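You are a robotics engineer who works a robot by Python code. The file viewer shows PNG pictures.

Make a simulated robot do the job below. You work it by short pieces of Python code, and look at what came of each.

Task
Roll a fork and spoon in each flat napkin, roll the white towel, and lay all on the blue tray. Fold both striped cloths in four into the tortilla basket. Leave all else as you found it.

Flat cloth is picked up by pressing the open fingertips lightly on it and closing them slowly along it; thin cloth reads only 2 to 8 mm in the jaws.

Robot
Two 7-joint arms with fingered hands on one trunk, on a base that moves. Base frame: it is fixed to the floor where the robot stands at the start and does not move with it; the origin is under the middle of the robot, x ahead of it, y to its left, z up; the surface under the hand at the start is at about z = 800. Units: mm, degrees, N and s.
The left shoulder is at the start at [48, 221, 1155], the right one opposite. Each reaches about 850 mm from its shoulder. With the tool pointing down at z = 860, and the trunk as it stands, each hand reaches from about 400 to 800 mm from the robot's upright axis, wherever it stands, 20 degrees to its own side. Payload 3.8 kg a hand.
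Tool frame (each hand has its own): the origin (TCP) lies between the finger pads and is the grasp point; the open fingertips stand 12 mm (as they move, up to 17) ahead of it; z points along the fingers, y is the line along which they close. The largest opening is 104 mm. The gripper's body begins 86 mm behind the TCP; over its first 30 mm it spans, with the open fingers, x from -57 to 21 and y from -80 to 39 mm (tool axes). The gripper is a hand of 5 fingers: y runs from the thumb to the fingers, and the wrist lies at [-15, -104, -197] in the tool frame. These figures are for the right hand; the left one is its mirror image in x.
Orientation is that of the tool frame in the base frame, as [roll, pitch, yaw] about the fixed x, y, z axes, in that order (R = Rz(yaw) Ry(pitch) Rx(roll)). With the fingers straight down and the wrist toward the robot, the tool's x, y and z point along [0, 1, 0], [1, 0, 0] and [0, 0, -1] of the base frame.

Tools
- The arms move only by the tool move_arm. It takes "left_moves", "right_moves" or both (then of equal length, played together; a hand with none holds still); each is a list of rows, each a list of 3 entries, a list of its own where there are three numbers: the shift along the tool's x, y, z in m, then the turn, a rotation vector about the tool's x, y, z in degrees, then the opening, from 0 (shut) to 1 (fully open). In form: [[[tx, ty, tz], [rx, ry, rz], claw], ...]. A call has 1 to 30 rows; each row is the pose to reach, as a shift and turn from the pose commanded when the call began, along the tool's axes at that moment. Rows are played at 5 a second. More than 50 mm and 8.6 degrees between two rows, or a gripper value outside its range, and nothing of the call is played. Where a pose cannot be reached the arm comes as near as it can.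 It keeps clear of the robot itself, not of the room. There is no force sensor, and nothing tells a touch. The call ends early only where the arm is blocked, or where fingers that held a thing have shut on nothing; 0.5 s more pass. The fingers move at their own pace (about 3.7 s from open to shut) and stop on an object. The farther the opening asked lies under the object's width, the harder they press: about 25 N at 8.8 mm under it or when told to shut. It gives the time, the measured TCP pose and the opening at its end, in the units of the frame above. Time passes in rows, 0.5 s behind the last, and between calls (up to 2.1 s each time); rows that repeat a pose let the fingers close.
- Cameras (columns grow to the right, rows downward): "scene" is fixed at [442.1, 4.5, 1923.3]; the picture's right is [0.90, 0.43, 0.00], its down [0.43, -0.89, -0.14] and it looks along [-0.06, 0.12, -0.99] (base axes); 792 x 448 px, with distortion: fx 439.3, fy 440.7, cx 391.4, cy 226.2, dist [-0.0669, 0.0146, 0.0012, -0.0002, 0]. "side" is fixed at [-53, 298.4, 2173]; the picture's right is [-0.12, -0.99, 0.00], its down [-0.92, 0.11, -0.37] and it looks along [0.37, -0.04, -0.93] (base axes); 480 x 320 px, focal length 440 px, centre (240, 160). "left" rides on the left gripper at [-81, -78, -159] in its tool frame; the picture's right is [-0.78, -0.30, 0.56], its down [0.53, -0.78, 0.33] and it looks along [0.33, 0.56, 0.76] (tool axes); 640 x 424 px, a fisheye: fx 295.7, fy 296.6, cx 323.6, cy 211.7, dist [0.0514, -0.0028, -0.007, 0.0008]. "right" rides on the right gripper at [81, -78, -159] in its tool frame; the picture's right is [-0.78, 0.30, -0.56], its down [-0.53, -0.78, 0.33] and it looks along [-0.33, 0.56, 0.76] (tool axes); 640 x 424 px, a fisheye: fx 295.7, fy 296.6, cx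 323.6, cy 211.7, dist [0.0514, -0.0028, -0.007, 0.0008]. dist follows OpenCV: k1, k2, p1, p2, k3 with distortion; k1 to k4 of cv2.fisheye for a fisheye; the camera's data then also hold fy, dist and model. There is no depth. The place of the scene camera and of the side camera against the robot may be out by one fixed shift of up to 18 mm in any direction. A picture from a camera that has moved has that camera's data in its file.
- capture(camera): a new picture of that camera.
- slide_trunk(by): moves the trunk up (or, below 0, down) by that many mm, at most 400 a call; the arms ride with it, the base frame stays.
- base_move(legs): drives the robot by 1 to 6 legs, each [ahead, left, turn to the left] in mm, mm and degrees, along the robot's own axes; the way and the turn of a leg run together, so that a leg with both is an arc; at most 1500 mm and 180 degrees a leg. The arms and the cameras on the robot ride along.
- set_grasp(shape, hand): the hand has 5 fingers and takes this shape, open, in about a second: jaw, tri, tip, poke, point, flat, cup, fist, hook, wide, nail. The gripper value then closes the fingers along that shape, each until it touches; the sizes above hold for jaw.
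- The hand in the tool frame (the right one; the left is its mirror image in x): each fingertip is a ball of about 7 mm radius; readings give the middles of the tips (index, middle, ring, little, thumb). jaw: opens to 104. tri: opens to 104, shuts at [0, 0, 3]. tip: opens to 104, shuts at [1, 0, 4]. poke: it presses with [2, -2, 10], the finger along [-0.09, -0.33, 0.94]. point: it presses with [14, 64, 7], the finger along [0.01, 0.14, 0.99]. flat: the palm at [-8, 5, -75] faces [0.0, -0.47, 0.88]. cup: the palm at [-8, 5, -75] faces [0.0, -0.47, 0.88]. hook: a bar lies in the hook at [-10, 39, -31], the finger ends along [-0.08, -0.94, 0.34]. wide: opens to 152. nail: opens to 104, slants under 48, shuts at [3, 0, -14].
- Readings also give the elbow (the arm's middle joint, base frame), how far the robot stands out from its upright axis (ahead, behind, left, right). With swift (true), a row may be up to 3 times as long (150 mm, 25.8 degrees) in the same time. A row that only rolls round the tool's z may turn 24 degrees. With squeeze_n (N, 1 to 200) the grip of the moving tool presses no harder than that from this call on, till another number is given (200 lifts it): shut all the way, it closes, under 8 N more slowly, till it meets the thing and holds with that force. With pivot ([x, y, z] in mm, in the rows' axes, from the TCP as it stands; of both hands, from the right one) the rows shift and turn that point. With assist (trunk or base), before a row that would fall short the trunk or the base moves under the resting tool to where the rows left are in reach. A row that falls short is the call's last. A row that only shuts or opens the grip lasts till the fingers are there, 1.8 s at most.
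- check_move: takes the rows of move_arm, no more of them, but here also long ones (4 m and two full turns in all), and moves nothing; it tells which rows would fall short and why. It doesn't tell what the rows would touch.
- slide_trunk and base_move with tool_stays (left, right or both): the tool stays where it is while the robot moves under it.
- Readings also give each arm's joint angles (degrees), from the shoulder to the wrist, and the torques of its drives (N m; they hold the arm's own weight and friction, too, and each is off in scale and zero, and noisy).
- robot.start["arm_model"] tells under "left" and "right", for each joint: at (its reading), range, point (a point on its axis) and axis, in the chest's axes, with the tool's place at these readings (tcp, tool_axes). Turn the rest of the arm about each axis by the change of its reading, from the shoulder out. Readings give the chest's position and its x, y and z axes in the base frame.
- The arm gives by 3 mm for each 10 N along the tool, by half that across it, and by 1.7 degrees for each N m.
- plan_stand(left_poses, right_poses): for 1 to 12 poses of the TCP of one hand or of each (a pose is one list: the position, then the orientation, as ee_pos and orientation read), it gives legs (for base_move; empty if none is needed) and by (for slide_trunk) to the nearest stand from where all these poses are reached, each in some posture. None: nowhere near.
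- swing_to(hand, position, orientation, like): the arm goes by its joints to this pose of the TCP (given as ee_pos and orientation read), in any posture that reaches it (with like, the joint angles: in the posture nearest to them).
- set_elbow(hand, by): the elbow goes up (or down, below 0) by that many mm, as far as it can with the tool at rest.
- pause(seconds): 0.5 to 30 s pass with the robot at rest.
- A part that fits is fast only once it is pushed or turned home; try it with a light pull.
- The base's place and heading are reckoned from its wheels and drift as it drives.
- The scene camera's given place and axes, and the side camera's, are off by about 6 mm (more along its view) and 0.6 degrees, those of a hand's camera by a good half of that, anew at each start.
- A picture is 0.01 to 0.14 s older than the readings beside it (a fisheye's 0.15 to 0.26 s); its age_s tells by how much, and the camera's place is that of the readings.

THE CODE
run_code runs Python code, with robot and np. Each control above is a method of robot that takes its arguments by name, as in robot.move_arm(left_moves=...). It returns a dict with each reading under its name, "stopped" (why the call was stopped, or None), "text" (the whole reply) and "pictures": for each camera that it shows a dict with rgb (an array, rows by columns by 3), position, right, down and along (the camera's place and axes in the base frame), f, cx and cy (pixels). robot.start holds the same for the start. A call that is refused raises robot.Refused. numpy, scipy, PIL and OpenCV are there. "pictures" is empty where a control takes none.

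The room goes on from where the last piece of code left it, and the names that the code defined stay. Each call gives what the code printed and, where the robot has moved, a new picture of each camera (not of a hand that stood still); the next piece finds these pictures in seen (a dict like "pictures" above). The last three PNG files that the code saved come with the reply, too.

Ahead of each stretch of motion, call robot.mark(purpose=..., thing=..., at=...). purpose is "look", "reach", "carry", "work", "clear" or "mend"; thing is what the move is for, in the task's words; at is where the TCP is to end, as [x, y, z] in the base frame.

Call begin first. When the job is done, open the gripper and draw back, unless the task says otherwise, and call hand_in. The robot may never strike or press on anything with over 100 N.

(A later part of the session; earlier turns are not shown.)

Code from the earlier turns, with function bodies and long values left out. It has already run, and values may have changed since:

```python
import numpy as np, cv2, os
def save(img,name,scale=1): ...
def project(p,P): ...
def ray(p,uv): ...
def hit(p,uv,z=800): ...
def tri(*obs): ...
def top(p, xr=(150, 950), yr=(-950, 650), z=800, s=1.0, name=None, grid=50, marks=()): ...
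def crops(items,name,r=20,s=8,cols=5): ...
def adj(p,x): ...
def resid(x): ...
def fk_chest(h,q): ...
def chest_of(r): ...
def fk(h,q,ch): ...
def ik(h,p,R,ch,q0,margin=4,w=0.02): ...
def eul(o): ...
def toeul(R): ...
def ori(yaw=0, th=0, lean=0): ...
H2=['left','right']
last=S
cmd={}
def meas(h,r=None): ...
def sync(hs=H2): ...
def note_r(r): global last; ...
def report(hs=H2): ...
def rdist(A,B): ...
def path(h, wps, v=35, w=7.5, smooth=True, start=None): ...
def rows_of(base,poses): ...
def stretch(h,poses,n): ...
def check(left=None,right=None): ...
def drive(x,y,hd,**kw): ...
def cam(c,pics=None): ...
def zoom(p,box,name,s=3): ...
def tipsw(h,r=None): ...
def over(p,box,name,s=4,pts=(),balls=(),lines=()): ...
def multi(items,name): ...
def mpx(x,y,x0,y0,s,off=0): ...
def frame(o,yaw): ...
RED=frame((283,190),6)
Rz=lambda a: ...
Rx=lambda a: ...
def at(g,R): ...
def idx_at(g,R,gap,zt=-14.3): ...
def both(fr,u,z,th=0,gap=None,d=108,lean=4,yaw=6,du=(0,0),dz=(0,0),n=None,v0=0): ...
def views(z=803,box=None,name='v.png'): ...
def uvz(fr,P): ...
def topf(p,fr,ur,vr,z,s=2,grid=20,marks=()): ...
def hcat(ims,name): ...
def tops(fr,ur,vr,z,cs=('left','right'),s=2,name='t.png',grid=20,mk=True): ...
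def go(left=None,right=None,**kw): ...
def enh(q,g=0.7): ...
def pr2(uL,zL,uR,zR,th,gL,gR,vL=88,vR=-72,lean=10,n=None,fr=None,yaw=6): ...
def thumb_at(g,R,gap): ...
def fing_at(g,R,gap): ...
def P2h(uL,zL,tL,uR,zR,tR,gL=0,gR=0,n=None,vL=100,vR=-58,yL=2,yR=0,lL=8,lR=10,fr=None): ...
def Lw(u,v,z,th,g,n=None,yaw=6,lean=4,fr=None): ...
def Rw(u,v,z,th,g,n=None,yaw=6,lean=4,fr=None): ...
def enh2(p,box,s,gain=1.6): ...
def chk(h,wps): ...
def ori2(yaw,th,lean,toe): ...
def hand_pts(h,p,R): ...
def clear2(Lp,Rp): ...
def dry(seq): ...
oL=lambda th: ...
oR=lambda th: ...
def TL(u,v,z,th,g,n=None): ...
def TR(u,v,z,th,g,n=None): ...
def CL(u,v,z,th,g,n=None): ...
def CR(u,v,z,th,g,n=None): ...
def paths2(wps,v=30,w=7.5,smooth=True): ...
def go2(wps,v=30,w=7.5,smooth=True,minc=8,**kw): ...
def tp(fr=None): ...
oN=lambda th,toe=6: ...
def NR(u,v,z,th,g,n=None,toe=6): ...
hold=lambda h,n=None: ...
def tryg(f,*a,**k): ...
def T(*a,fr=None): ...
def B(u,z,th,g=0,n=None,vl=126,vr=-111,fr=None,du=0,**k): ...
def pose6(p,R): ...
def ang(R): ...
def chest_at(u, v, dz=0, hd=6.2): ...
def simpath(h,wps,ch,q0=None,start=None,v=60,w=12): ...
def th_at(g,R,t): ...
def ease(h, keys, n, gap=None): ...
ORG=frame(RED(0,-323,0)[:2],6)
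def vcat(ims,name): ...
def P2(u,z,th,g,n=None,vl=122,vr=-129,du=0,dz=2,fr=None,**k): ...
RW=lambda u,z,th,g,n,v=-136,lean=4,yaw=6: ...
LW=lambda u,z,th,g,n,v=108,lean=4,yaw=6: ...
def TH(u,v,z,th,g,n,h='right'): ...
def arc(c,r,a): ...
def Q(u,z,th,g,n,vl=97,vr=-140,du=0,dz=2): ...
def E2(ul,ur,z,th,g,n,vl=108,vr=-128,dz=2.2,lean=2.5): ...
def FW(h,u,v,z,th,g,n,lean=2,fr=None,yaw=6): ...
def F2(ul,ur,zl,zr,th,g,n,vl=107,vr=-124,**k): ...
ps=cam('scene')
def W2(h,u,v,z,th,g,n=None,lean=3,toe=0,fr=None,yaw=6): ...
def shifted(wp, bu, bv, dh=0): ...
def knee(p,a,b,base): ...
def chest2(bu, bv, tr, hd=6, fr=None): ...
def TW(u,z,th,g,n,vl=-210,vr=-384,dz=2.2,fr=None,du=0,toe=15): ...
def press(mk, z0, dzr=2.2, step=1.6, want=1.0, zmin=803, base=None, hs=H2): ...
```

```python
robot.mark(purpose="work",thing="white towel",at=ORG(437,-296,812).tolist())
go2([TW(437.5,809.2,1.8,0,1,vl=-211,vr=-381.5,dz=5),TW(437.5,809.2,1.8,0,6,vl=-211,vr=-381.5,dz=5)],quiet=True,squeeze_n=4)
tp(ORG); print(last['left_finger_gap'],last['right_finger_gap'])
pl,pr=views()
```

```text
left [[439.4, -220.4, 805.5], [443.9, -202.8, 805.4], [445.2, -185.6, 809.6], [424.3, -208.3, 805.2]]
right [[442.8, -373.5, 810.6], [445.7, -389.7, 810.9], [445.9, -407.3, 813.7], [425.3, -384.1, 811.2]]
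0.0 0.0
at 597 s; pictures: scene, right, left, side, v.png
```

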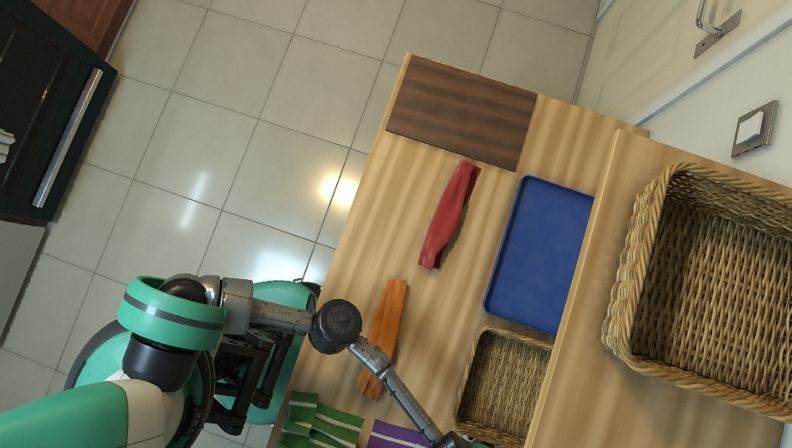

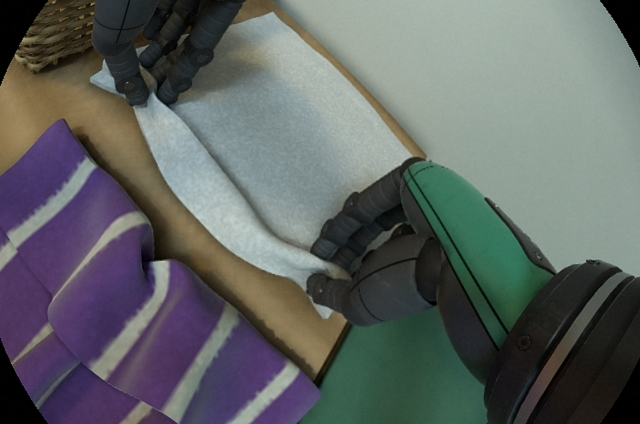

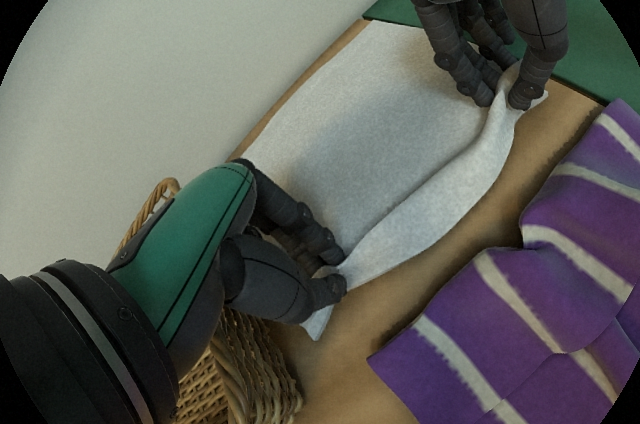

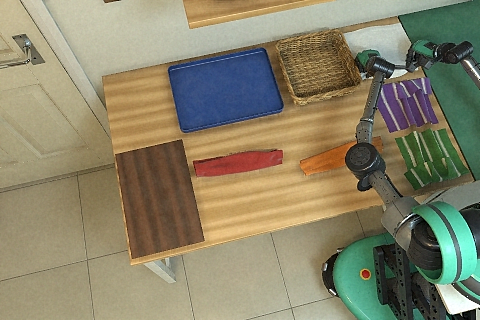

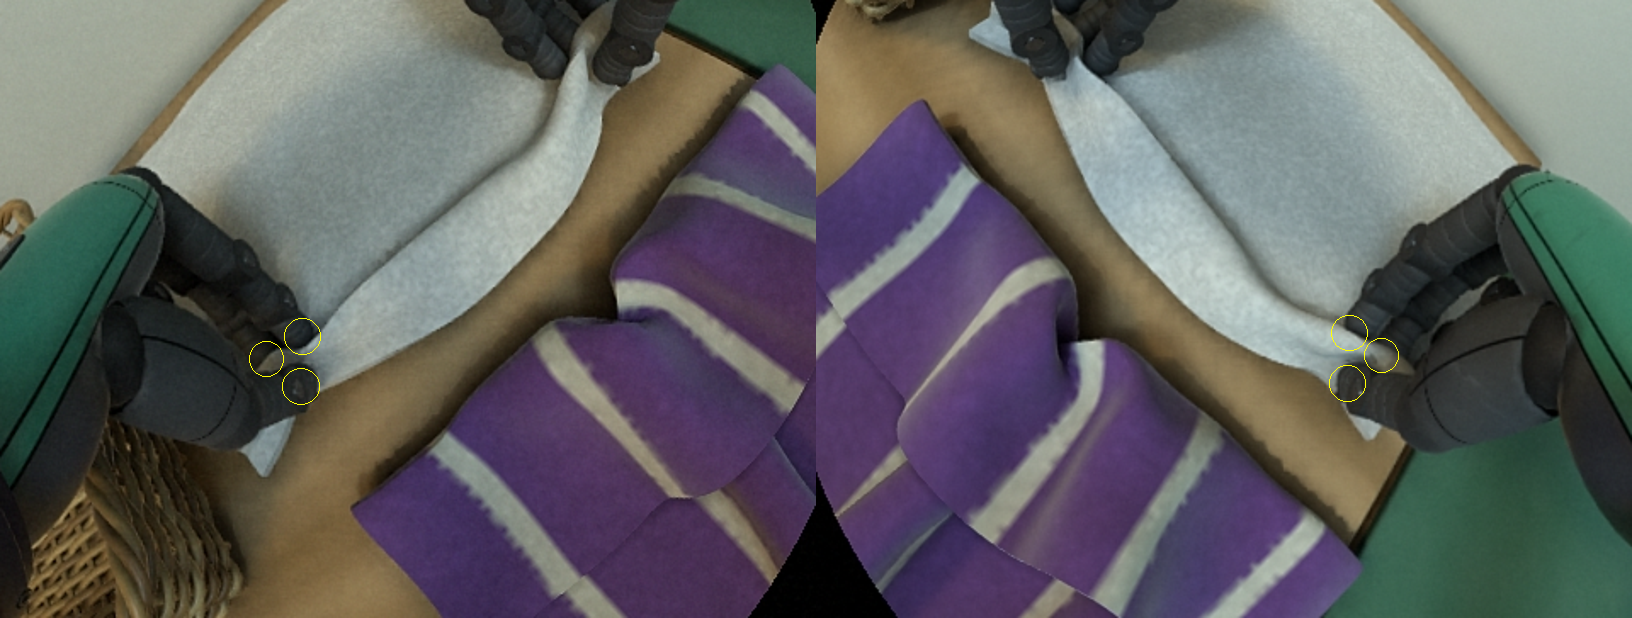

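```python
robot.mark(purpose="carry",thing="white towel",at=ORG(430,-310,930).tolist())
go2([TW(437.5,809.4,1.8,0,2,vl=-211,vr=-381.5,dz=5),TW(437.5,814,2,0,2,vl=-211,vr=-381.5,dz=5),TW(437,850,4,0,3,vl=-218,vr=-388.5,dz=5),TW(434,930,8,0,4,vl=-226,vr=-396.5,dz=4)],quiet=True,squeeze_n=10)
tp(ORG); print(last['left_finger_gap'],last['right_finger_gap'])
pl,pr=views()
```

```text
left [[437.8, -233.5, 923.9], [440.2, -216.1, 925.8], [442.0, -200.1, 928.9], [422.8, -223.2, 924.0]]
right [[437.1, -388.3, 927.8], [440.7, -407.7, 927.2], [440.9, -423.0, 930.5], [423.6, -398.8, 926.8]]
0.0 0.0
at 600 s; pictures: scene, right, left, side, v.png
```

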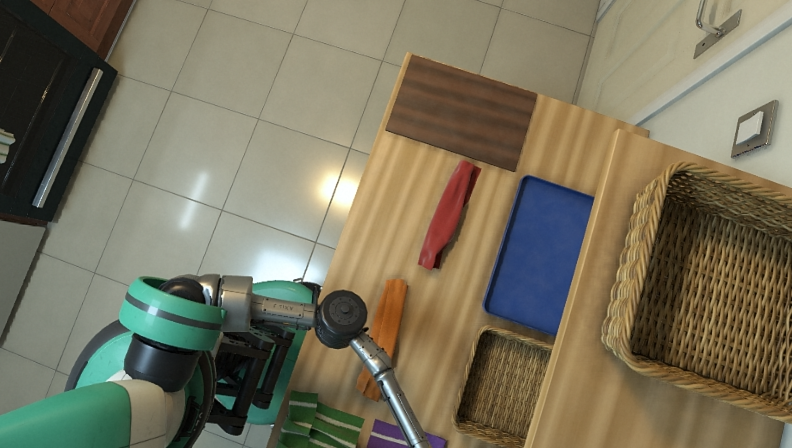

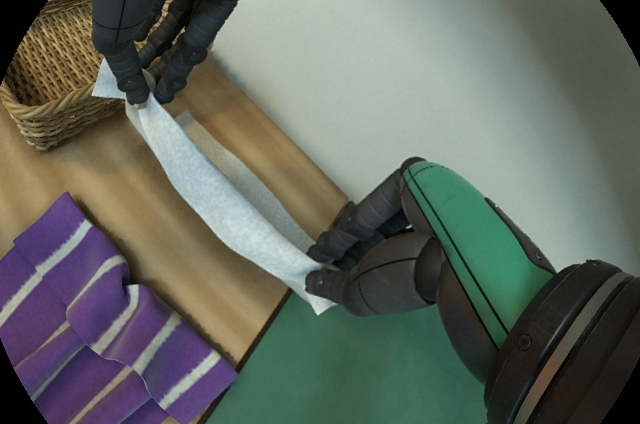

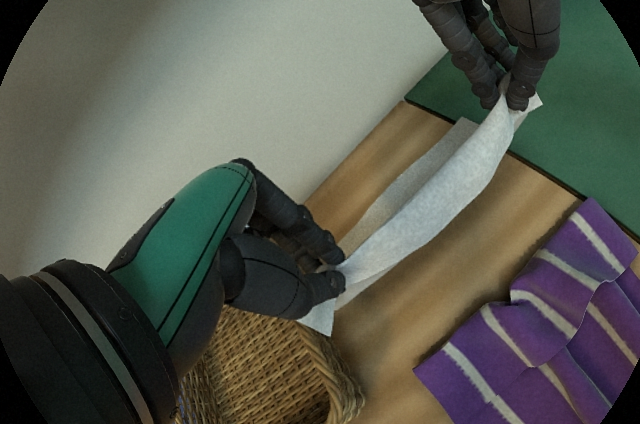

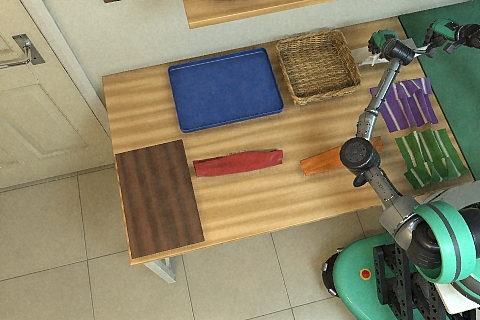

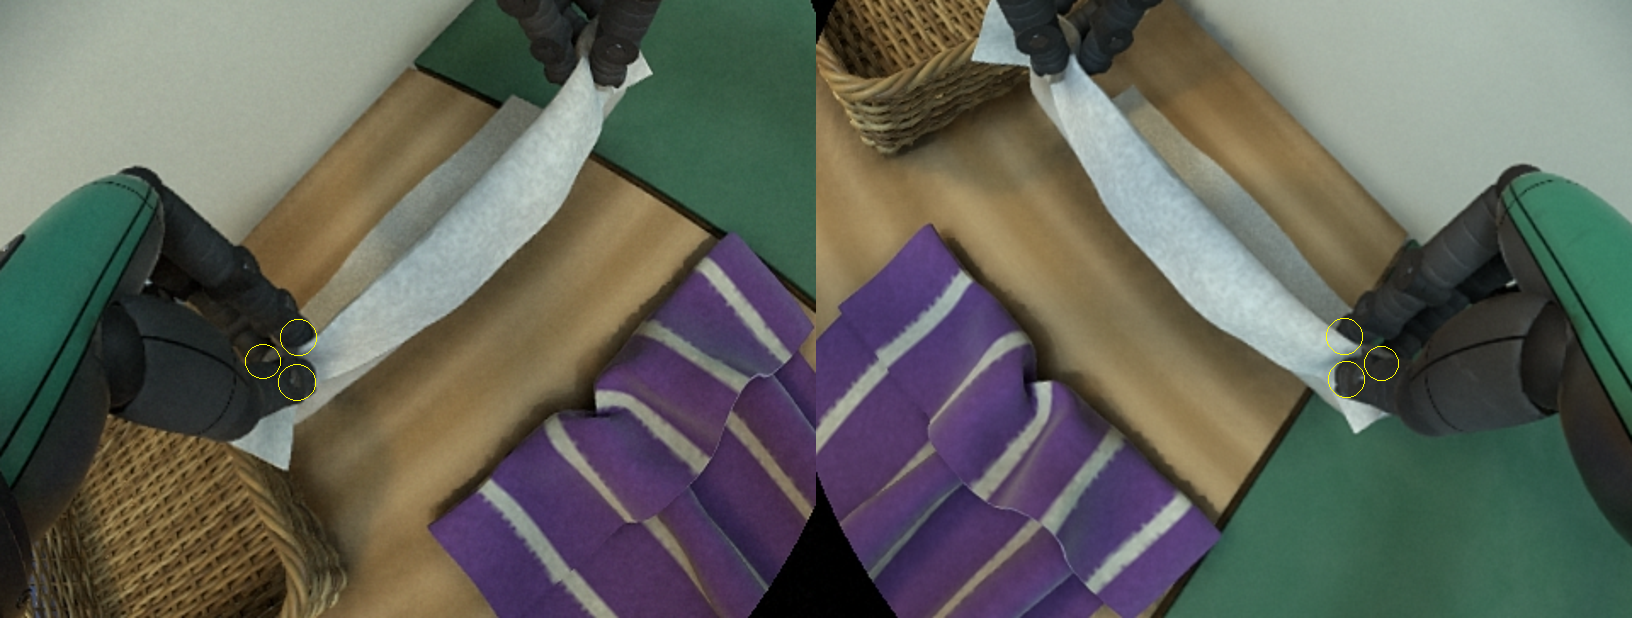

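```python
for uv in [(615,130),(528,447)]: print([uvz(ORG,hit(ps,uv,z)).round(0).tolist() for z in (1300,1350,1400)])
for bu,tr in [(-400,-40),(-440,-40),(-480,-40),(-400,60)]:
  ch=chest2(bu,10,tr,fr=RED); out=[]
  for i,h in enumerate(H2):
    K=lambda u,z,th: TW(u,z,th,0,None,vl=95,vr=-75,fr=RED)[i]
    st=list(K(bu+545,1075,22))[:3]
    w,mm,o=simpath(h,[K(-20,1040,22),K(60,950,15),K(160,850,5),K(120,830,45),K(0,810,2),K(100,920,0),K(190,845,-20),K(125,812,0)],ch,start=st)
    el=[fk(h,q,ch)[2] for q,e in o]
    out.append((round(w,1),round(mm,1)))
    if bu==-440: print(h,[q.tolist() for q,e in o[::4]])
  print(bu,tr,out)
```

```text
[[372.0, 442.0, 1300.0], [353.0, 415.0, 1350.0], [334.0, 389.0, 1400.0]]
[[381.0, -33.0, 1300.0], [361.0, -21.0, 1350.0], [341.0, -10.0, 1400.0]]
-400 -40 [(np.float64(49.3), np.float64(4.0)), (np.float64(49.1), np.float64(4.0))]
left [[76.0, 44.0, -47.0, 133.0, 41.0, -92.0, 50.0], [67.0, 50.0, -53.0, 139.0, 35.0, -88.0, 56.0], [64.0, 38.0, -60.0, 102.0, 38.0, -69.0, 42.0], [38.0, 46.0, -63.0, 119.0, -33.0, -53.0, 74.0], [47.0, 50.0, -60.0, 132.0, 27.0, -77.0, 56.0], [69.0, 31.0, -53.0, 94.0, 51.0, -85.0, 34.0]]
right [[57.0, 22.0, -27.0, 132.0, 25.0, -105.0, 30.0], [65.0, 49.0, -50.0, 139.0, 36.0, -88.0, 55.0], [63.0, 37.0, -57.0, 102.0, 38.0, -69.0, 40.0], [36.0, 46.0, -60.0, 119.0, -33.0, -51.0, 72.0], [45.0, 50.0, -57.0, 132.0, 27.0, -77.0, 55.0], [67.0, 30.0, -50.0, 94.0, 51.0, -86.0, 33.0]]
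-440 -40 [(np.float64(29.4), np.float64(4.0)), (np.float64(29.1), np.float64(4.0))]
-480 -40 [(np.float64(7.1), np.float64(4.0)), (np.float64(6.7), np.float64(4.0))]
-400 60 [(np.float64(50.0), np.float64(4.0)), (np.float64(50.5), np.float64(4.0))]
at 600 s; pictures: none, as the robot has not moved
```

```python
for bu,tr in [(-440,-40),(-470,-40),(-470,40),(-500,-40),(-500,20)]:
  ch=chest2(bu,10,tr,fr=RED); out=[]
  for i,h in enumerate(H2):
    K=lambda u,z,th: TW(u,z,th,0,None,vl=95,vr=-75,fr=RED)[i]
    st=list(K(bu+545,1060,18))[:3]
    w,mm,o=simpath(h,[K(-50,1010,4),K(40,930,5),K(125,850,10),K(90,830,45),K(0,810,2),K(70,900,0),K(150,845,-20),K(105,812,0)],ch,start=st)
    ez=min(fk(h,q,ch)[2][3][2] for q,e in o)
    out.append((round(w,1),round(mm,1),round(ez),min(q[3] for q,e in o),max(q[3] for q,e in o),min(q[5] for q,e in o)))
  print(bu,tr,out)
```

```text
-440 -40 [(np.float64(13.0), np.float64(4.0), 931, np.float64(80.0), np.float64(140.0), np.float64(-107.0)), (np.float64(12.8), np.float64(4.0), 919, np.float64(80.0), np.float64(140.0), np.float64(-111.0))]
-470 -40 [(np.float64(0.0), np.float64(5.1), 926, np.float64(70.0), np.float64(139.0), np.float64(-102.0)), (np.float64(0.0), np.float64(4.0), 885, np.float64(70.0), np.float64(139.0), np.float64(-111.0))]
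-470 40 [(np.float64(0.0), np.float64(6.4), 981, np.float64(55.0), np.float64(138.0), np.float64(-89.0)), (np.float64(0.0), np.float64(6.4), 908, np.float64(55.0), np.float64(138.0), np.float64(-104.0))]
-500 -40 [(np.float64(0.0), np.float64(10.7), 921, np.float64(58.0), np.float64(133.0), np.float64(-99.0)), (np.float64(0.0), np.float64(4.0), 864, np.float64(58.0), np.float64(133.0), np.float64(-111.0))]
-500 20 [(np.float64(0.0), np.float64(11.5), 960, np.float64(45.0), np.float64(132.0), np.float64(-89.0)), (np.float64(0.0), np.float64(9.3), 890, np.float64(45.0), np.float64(132.0), np.float64(-106.0))]
at 600 s; pictures: none, as the robot has not moved
```

```python
robot.mark(purpose="carry",thing="white towel",at=RED(-45,10,1030).tolist())
go2([TW(428,1010,14,0,4,vl=-222,vr=-392.5,dz=3),TW(395,1062,20,0,4,vl=-215,vr=-385.5,dz=3),TW(290,1068,18,0,6,vl=-195,vr=-365.5,dz=3)],quiet=True,squeeze_n=10)
pl,pr=views()
report()
```

```text
left t 603.2 pos [ 626.5 -295.3 1067.2] err [ 0.9 -0.5 -0.8] rot err [-0.1  0.   0. ] gap 0.0 
   q [83.2, 36.7, -50.8, 113.1, 43.7, -86.4, 42.7] elb [323.7, -24.1, 1055.0] 
   tq [15.24, 1.05, 7.18, 0.29, -0.8, 0.32, -0.12] 
   tips [[-6.1, 4.3, 5.5], [11.3, 3.9, 5.4], [27.3, 0.2, 0.4], [41.7, 2.2, -12.0], [-0.3, -10.7, 4.1]]
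right t 603.2 pos [ 643.  -465.3 1069.7] err [-0.4 -0.9 -1.3] rot err [ 0.2 -0.  -0.1] gap 0.0 
   q [65.2, 22.0, -27.1, 114.7, 29.5, -98.1, 25.5] elb [398.0, -716.0, 973.1] 
   tq [10.35, 1.33, 6.02, 1.0, -0.64, 0.25, -0.03] 
   tips [[7.6, 4.7, 5.1], [-12.1, 3.6, 4.3], [-26.9, -0.3, 1.3], [-43.7, 1.8, -11.6], [1.0, -10.6, 4.2]]
at 603 s; pictures: scene, right, left, side, v.png
```

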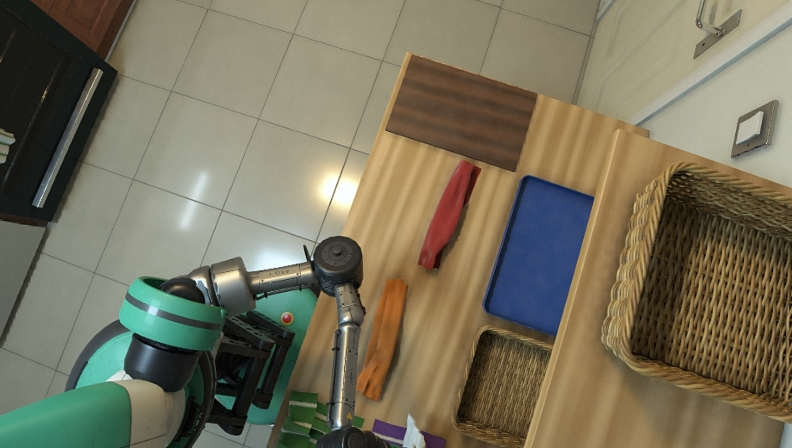

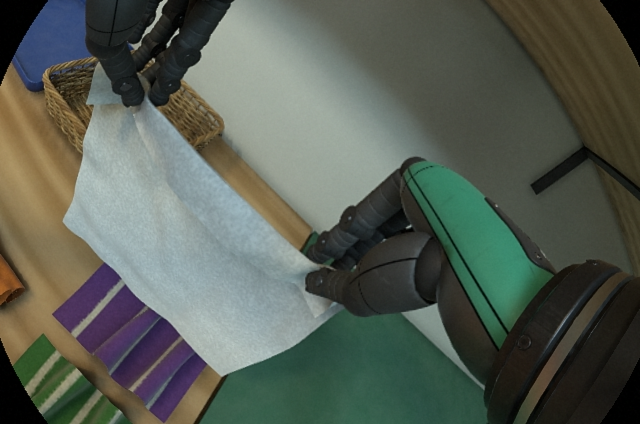

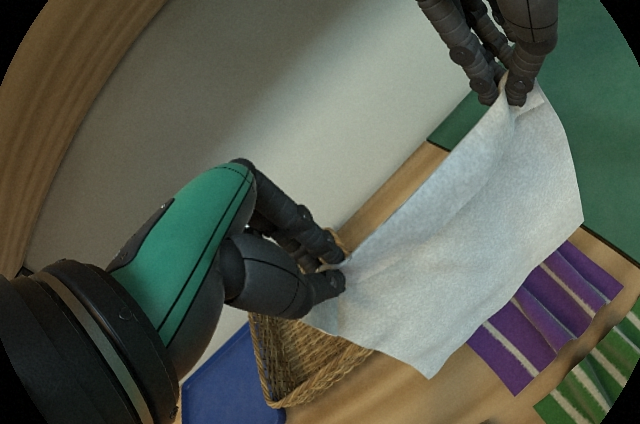

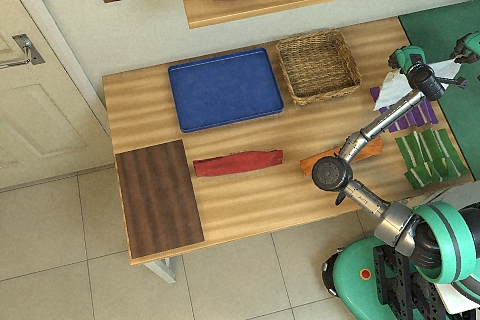

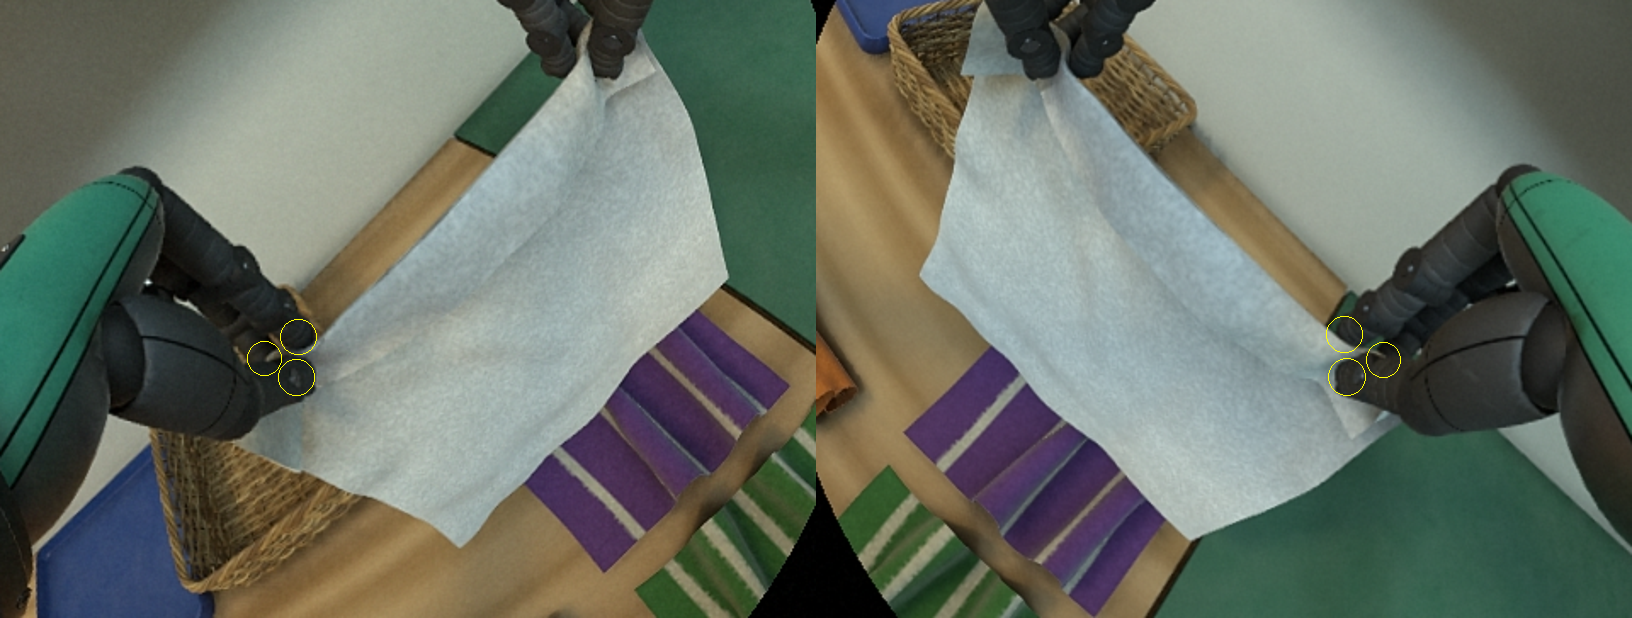

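```python
print(T((pl,(430,379)),(pr,(62,222)),fr=ORG),T((pl,(587,222)),(pr,(222,377)),fr=ORG))
b=RED(-485,10,0); r=drive(b[0],b[1],6.2); print(uvz(RED,[*last['robot x, y, heading'][:2],0]))
tp(RED)
pl,pr=views()
ps=cam('scene'); pd_=cam('side')
# odometry check against the fixed cameras
for h in H2: print(h,uvz(RED,cmd[h][0]).round(1))
over(ps,(150,80,560,400),'z.png',3,balls=np.vstack([tipsw(h)[[0,1,4]] for h in H2]))
```

```text
(array([ 265.5, -152.8,  853.8]), array([0.5, 0.5])) (array([ 277.5, -417.6,  823.8]), array([2.3, 2.3]))
base [-204.8, 149.4, 6.3] None
[-489.37163617   10.61139543    0.        ]
left [[92.4, 78.2, 1062.7], [96.5, 95.1, 1063.6], [95.7, 111.6, 1068.2], [79.7, 87.7, 1059.9]]
right [[91.2, -77.1, 1066.1], [95.0, -96.5, 1067.2], [94.3, -111.9, 1069.4], [78.5, -87.4, 1062.6]]
left [  88.4   85.3 1067. ]
right [  87.3  -85.9 1069.8]
at 611 s; pictures: scene, right, left, side, v.png, z.png
```

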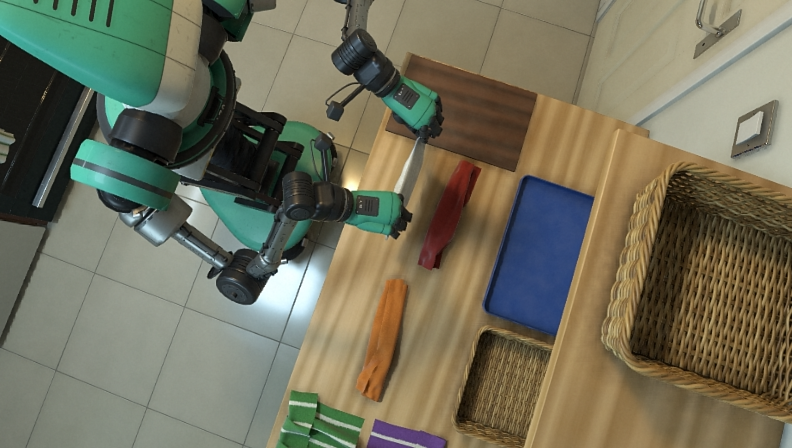

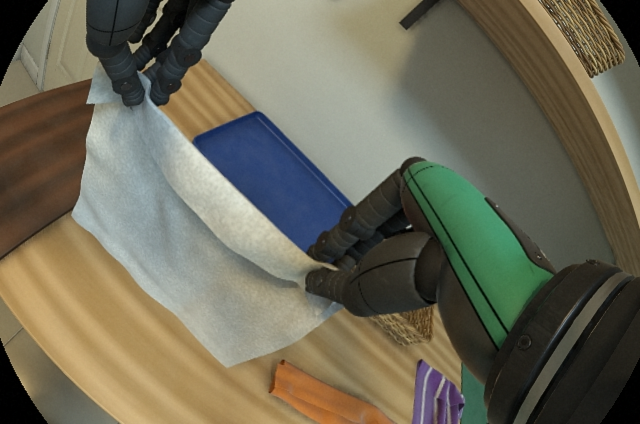

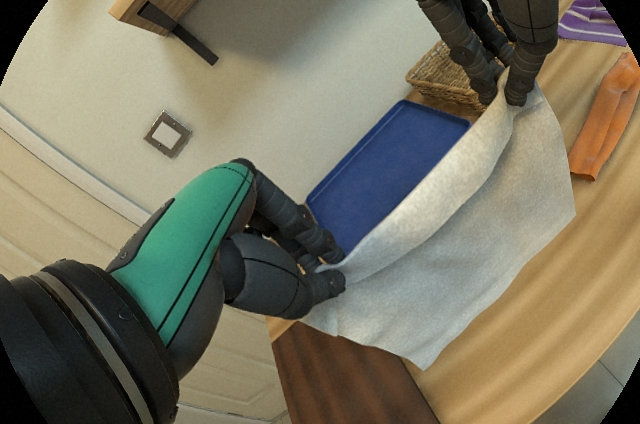

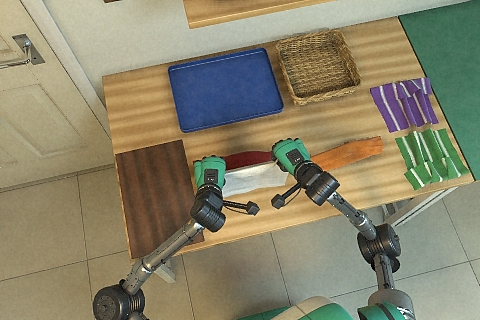

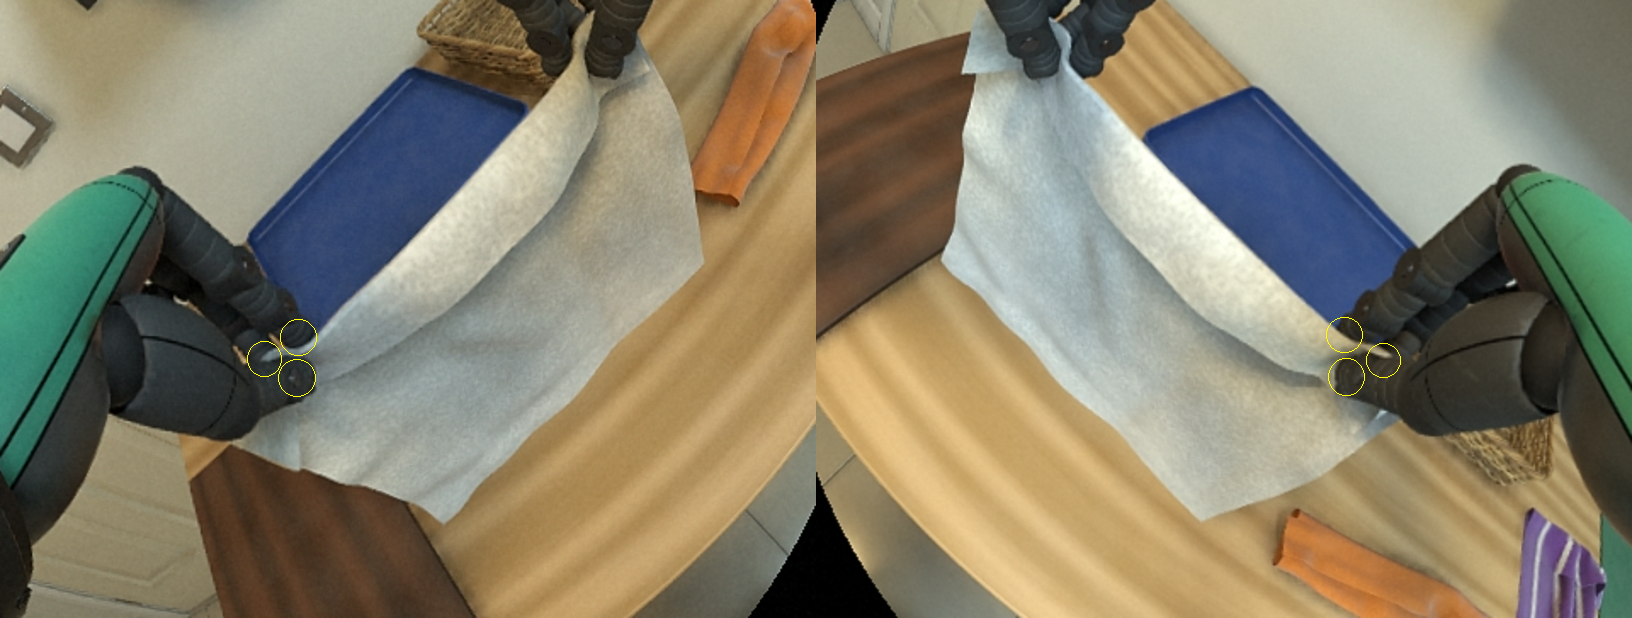

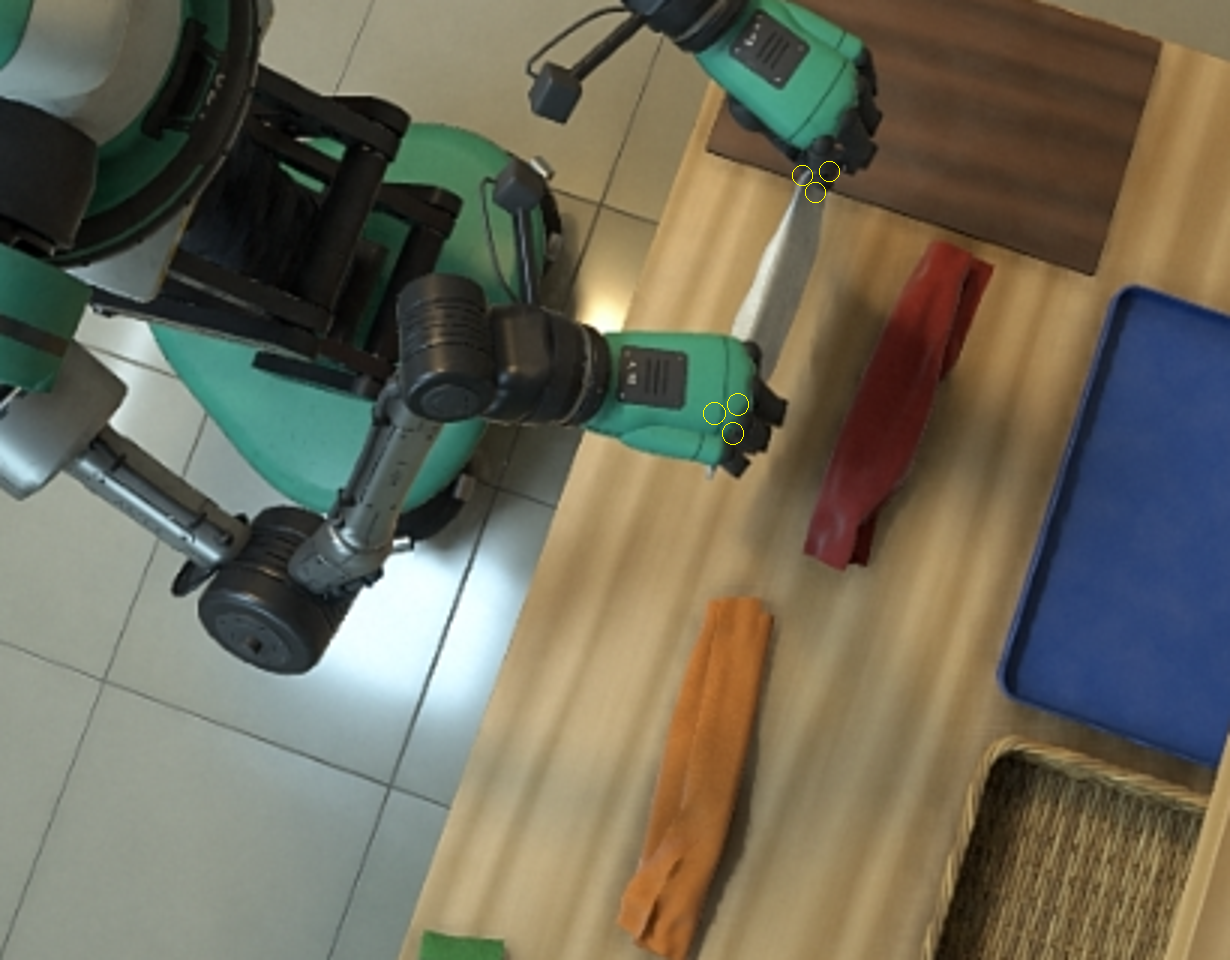

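```python
print(T((pl,(421,367.5)),(pr,(73,214))),T((pl,(574,214)),(pr,(226,366))))
TR=lambda u,z,th,g,n,vl=88,vr=-83,dz=3,**k: TW(u,z,th,g,n,vl=vl,vr=vr,dz=dz,fr=RED,**k)
go2([TR(20,1062,10,0,4),TR(-48,1032,4,0,6),TR(-50,1018,4,0,3)],quiet=True,squeeze_n=10)
pl,pr=views(); report()
pd_=cam('side'); zoom(pd_,(160,130,340,260),'z.png',6)
```

```text
(array([ 83.2, 131.7, 847.6]), array([0.1, 0.1])) (array([  89.4, -132.4,  831.7]), array([0.1, 0.1]))
left t 614.3 pos [ 224.7  271.7 1018. ] err [ 0.6 -0.6  0. ] rot err [-0.2 -0.1  0.1] gap 0.0 
   q [76.6, 42.4, -46.8, 133.9, 56.3, -101.5, 56.4] elb [33.1, 576.8, 1036.1] 
   tq [11.79, 2.07, 6.06, -0.22, -0.8, 0.14, -0.05] 
   tips [[-6.1, 4.3, 5.5], [11.4, 3.0, 3.8], [27.3, 0.2, 0.4], [41.7, 2.2, -12.0], [-0.3, -10.7, 4.1]]
right t 614.3 pos [ 242.   101.5 1020.8] err [ 0.1 -0.7 -0.2] rot err [-0.1  0.   0.1] gap 0.0 
   q [74.5, 45.3, -43.3, 134.8, 58.4, -100.7, 54.8] elb [109.8, -235.9, 1034.1] 
   tq [8.11, 1.71, 8.21, -1.39, -0.73, -0.08, -0.06] 
   tips [[7.2, 4.1, 5.4], [-11.8, 3.0, 4.0], [-26.9, -0.3, 1.3], [-43.7, 1.8, -11.6], [1.1, -11.4, 5.0]]
at 615 s; pictures: scene, right, left, side, v.png, z.png
```

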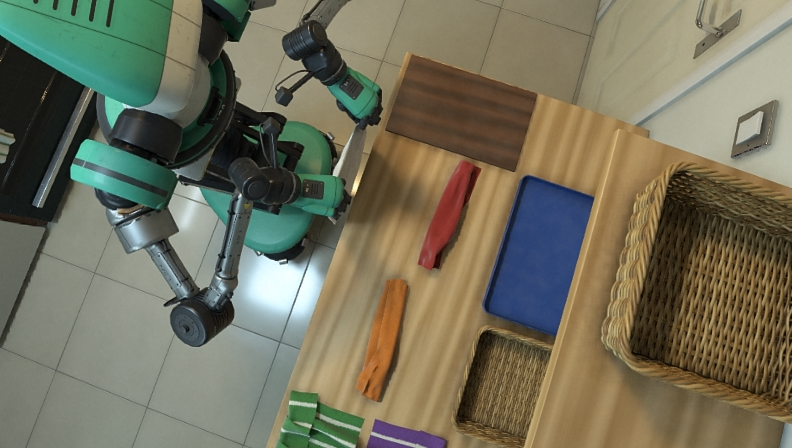

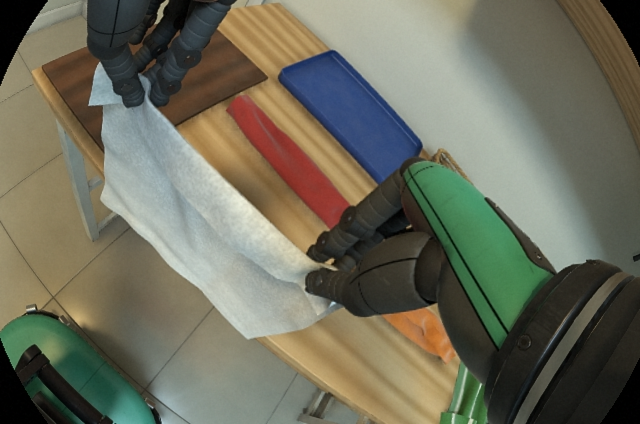

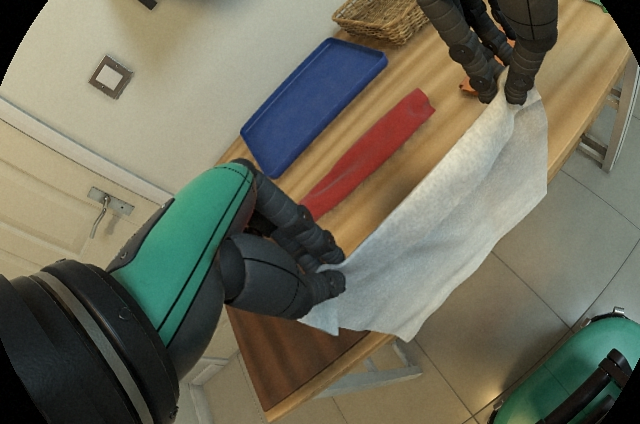

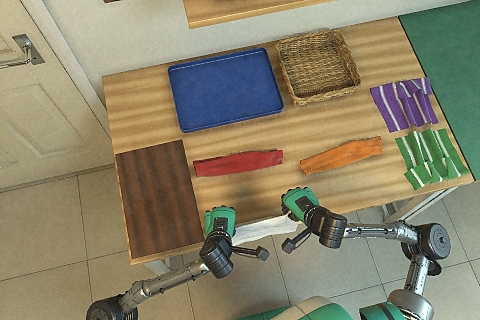

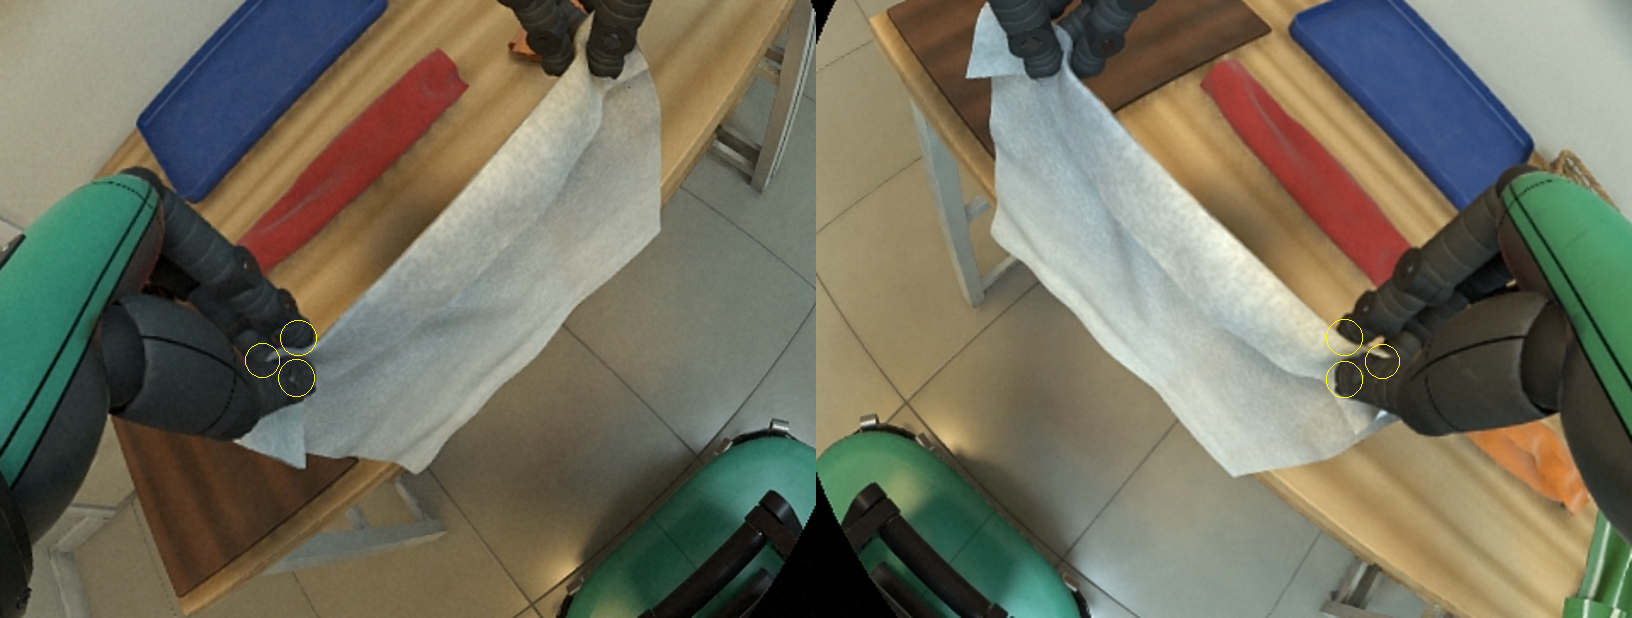

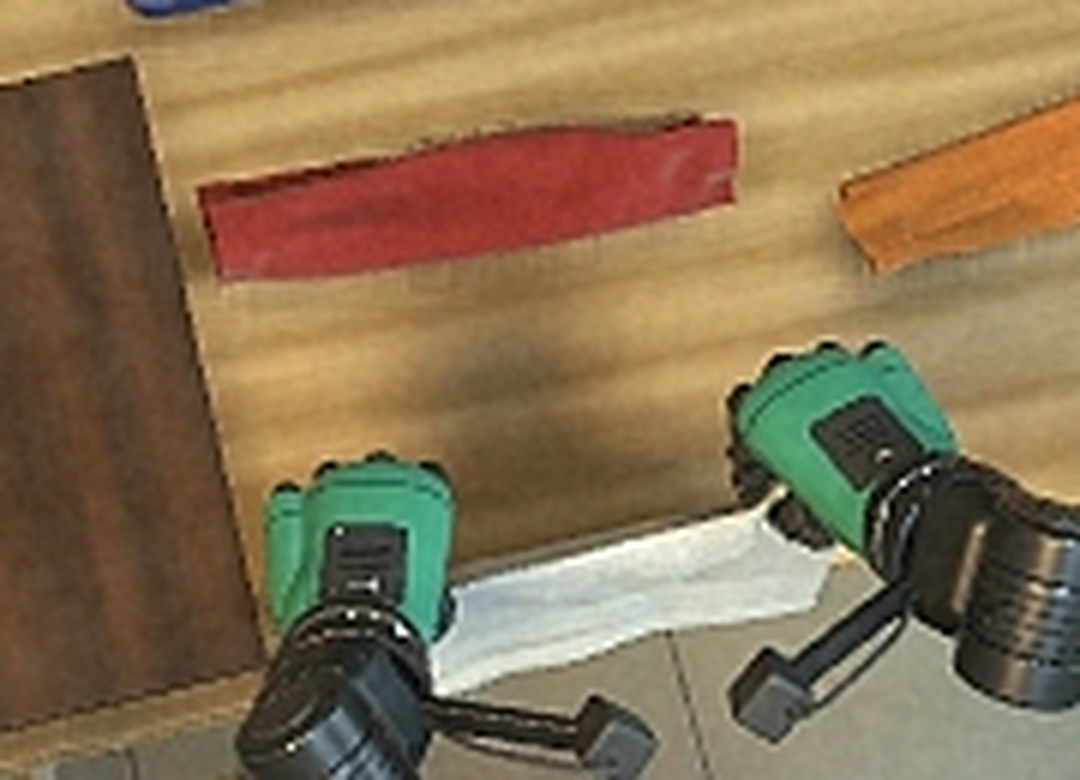

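```python
robot.mark(purpose="work",thing="white towel",at=RED(105,3,882).tolist())
go2([TR(-25,1000,4,0,3,dz=6),TR(20,960,6,0,4,dz=6),TR(65,918,10,0,4,dz=5),TR(105,882,14,0,4,dz=4)],quiet=True,squeeze_n=10)
pl,pr=views(); report()
tops(RED,(-70,200),(-170,170),804,s=2.3)
```

```text
left t 618.8 pos [378.9 287.9 881.6] err [ 0.7 -0.6 -0.4] rot err [ 0.2  0.1 -0.1] gap 0.0 
   q [64.8, 39.6, -59.4, 109.5, 29.4, -68.5, 46.0] elb [21.0, 560.8, 983.1] 
   tq [14.39, 2.4, 7.56, 2.77, -0.78, 0.51, -0.01] 
   tips [[-6.1, 4.3, 5.5], [10.7, 3.9, 3.8], [27.3, 0.2, 0.4], [41.7, 2.2, -12.0], [-0.3, -10.7, 4.1]]
right t 618.8 pos [396.4 118.2 886.4] err [ 0.3 -0.2  0.4] rot err [-0.2 -0.2  0.2] gap 0.0 
   q [62.5, 41.8, -55.9, 110.7, 31.1, -67.7, 43.9] elb [95.9, -219.9, 981.0] 
   tq [9.84, 3.15, 9.87, 1.35, -0.81, 0.15, 0.04] 
   tips [[7.1, 4.5, 5.1], [-12.2, 3.4, 5.2], [-26.9, -0.3, 1.3], [-43.7, 1.8, -11.6], [1.3, -11.0, 4.2]]
at 619 s; pictures: scene, right, left, side, v.png, t.png
```

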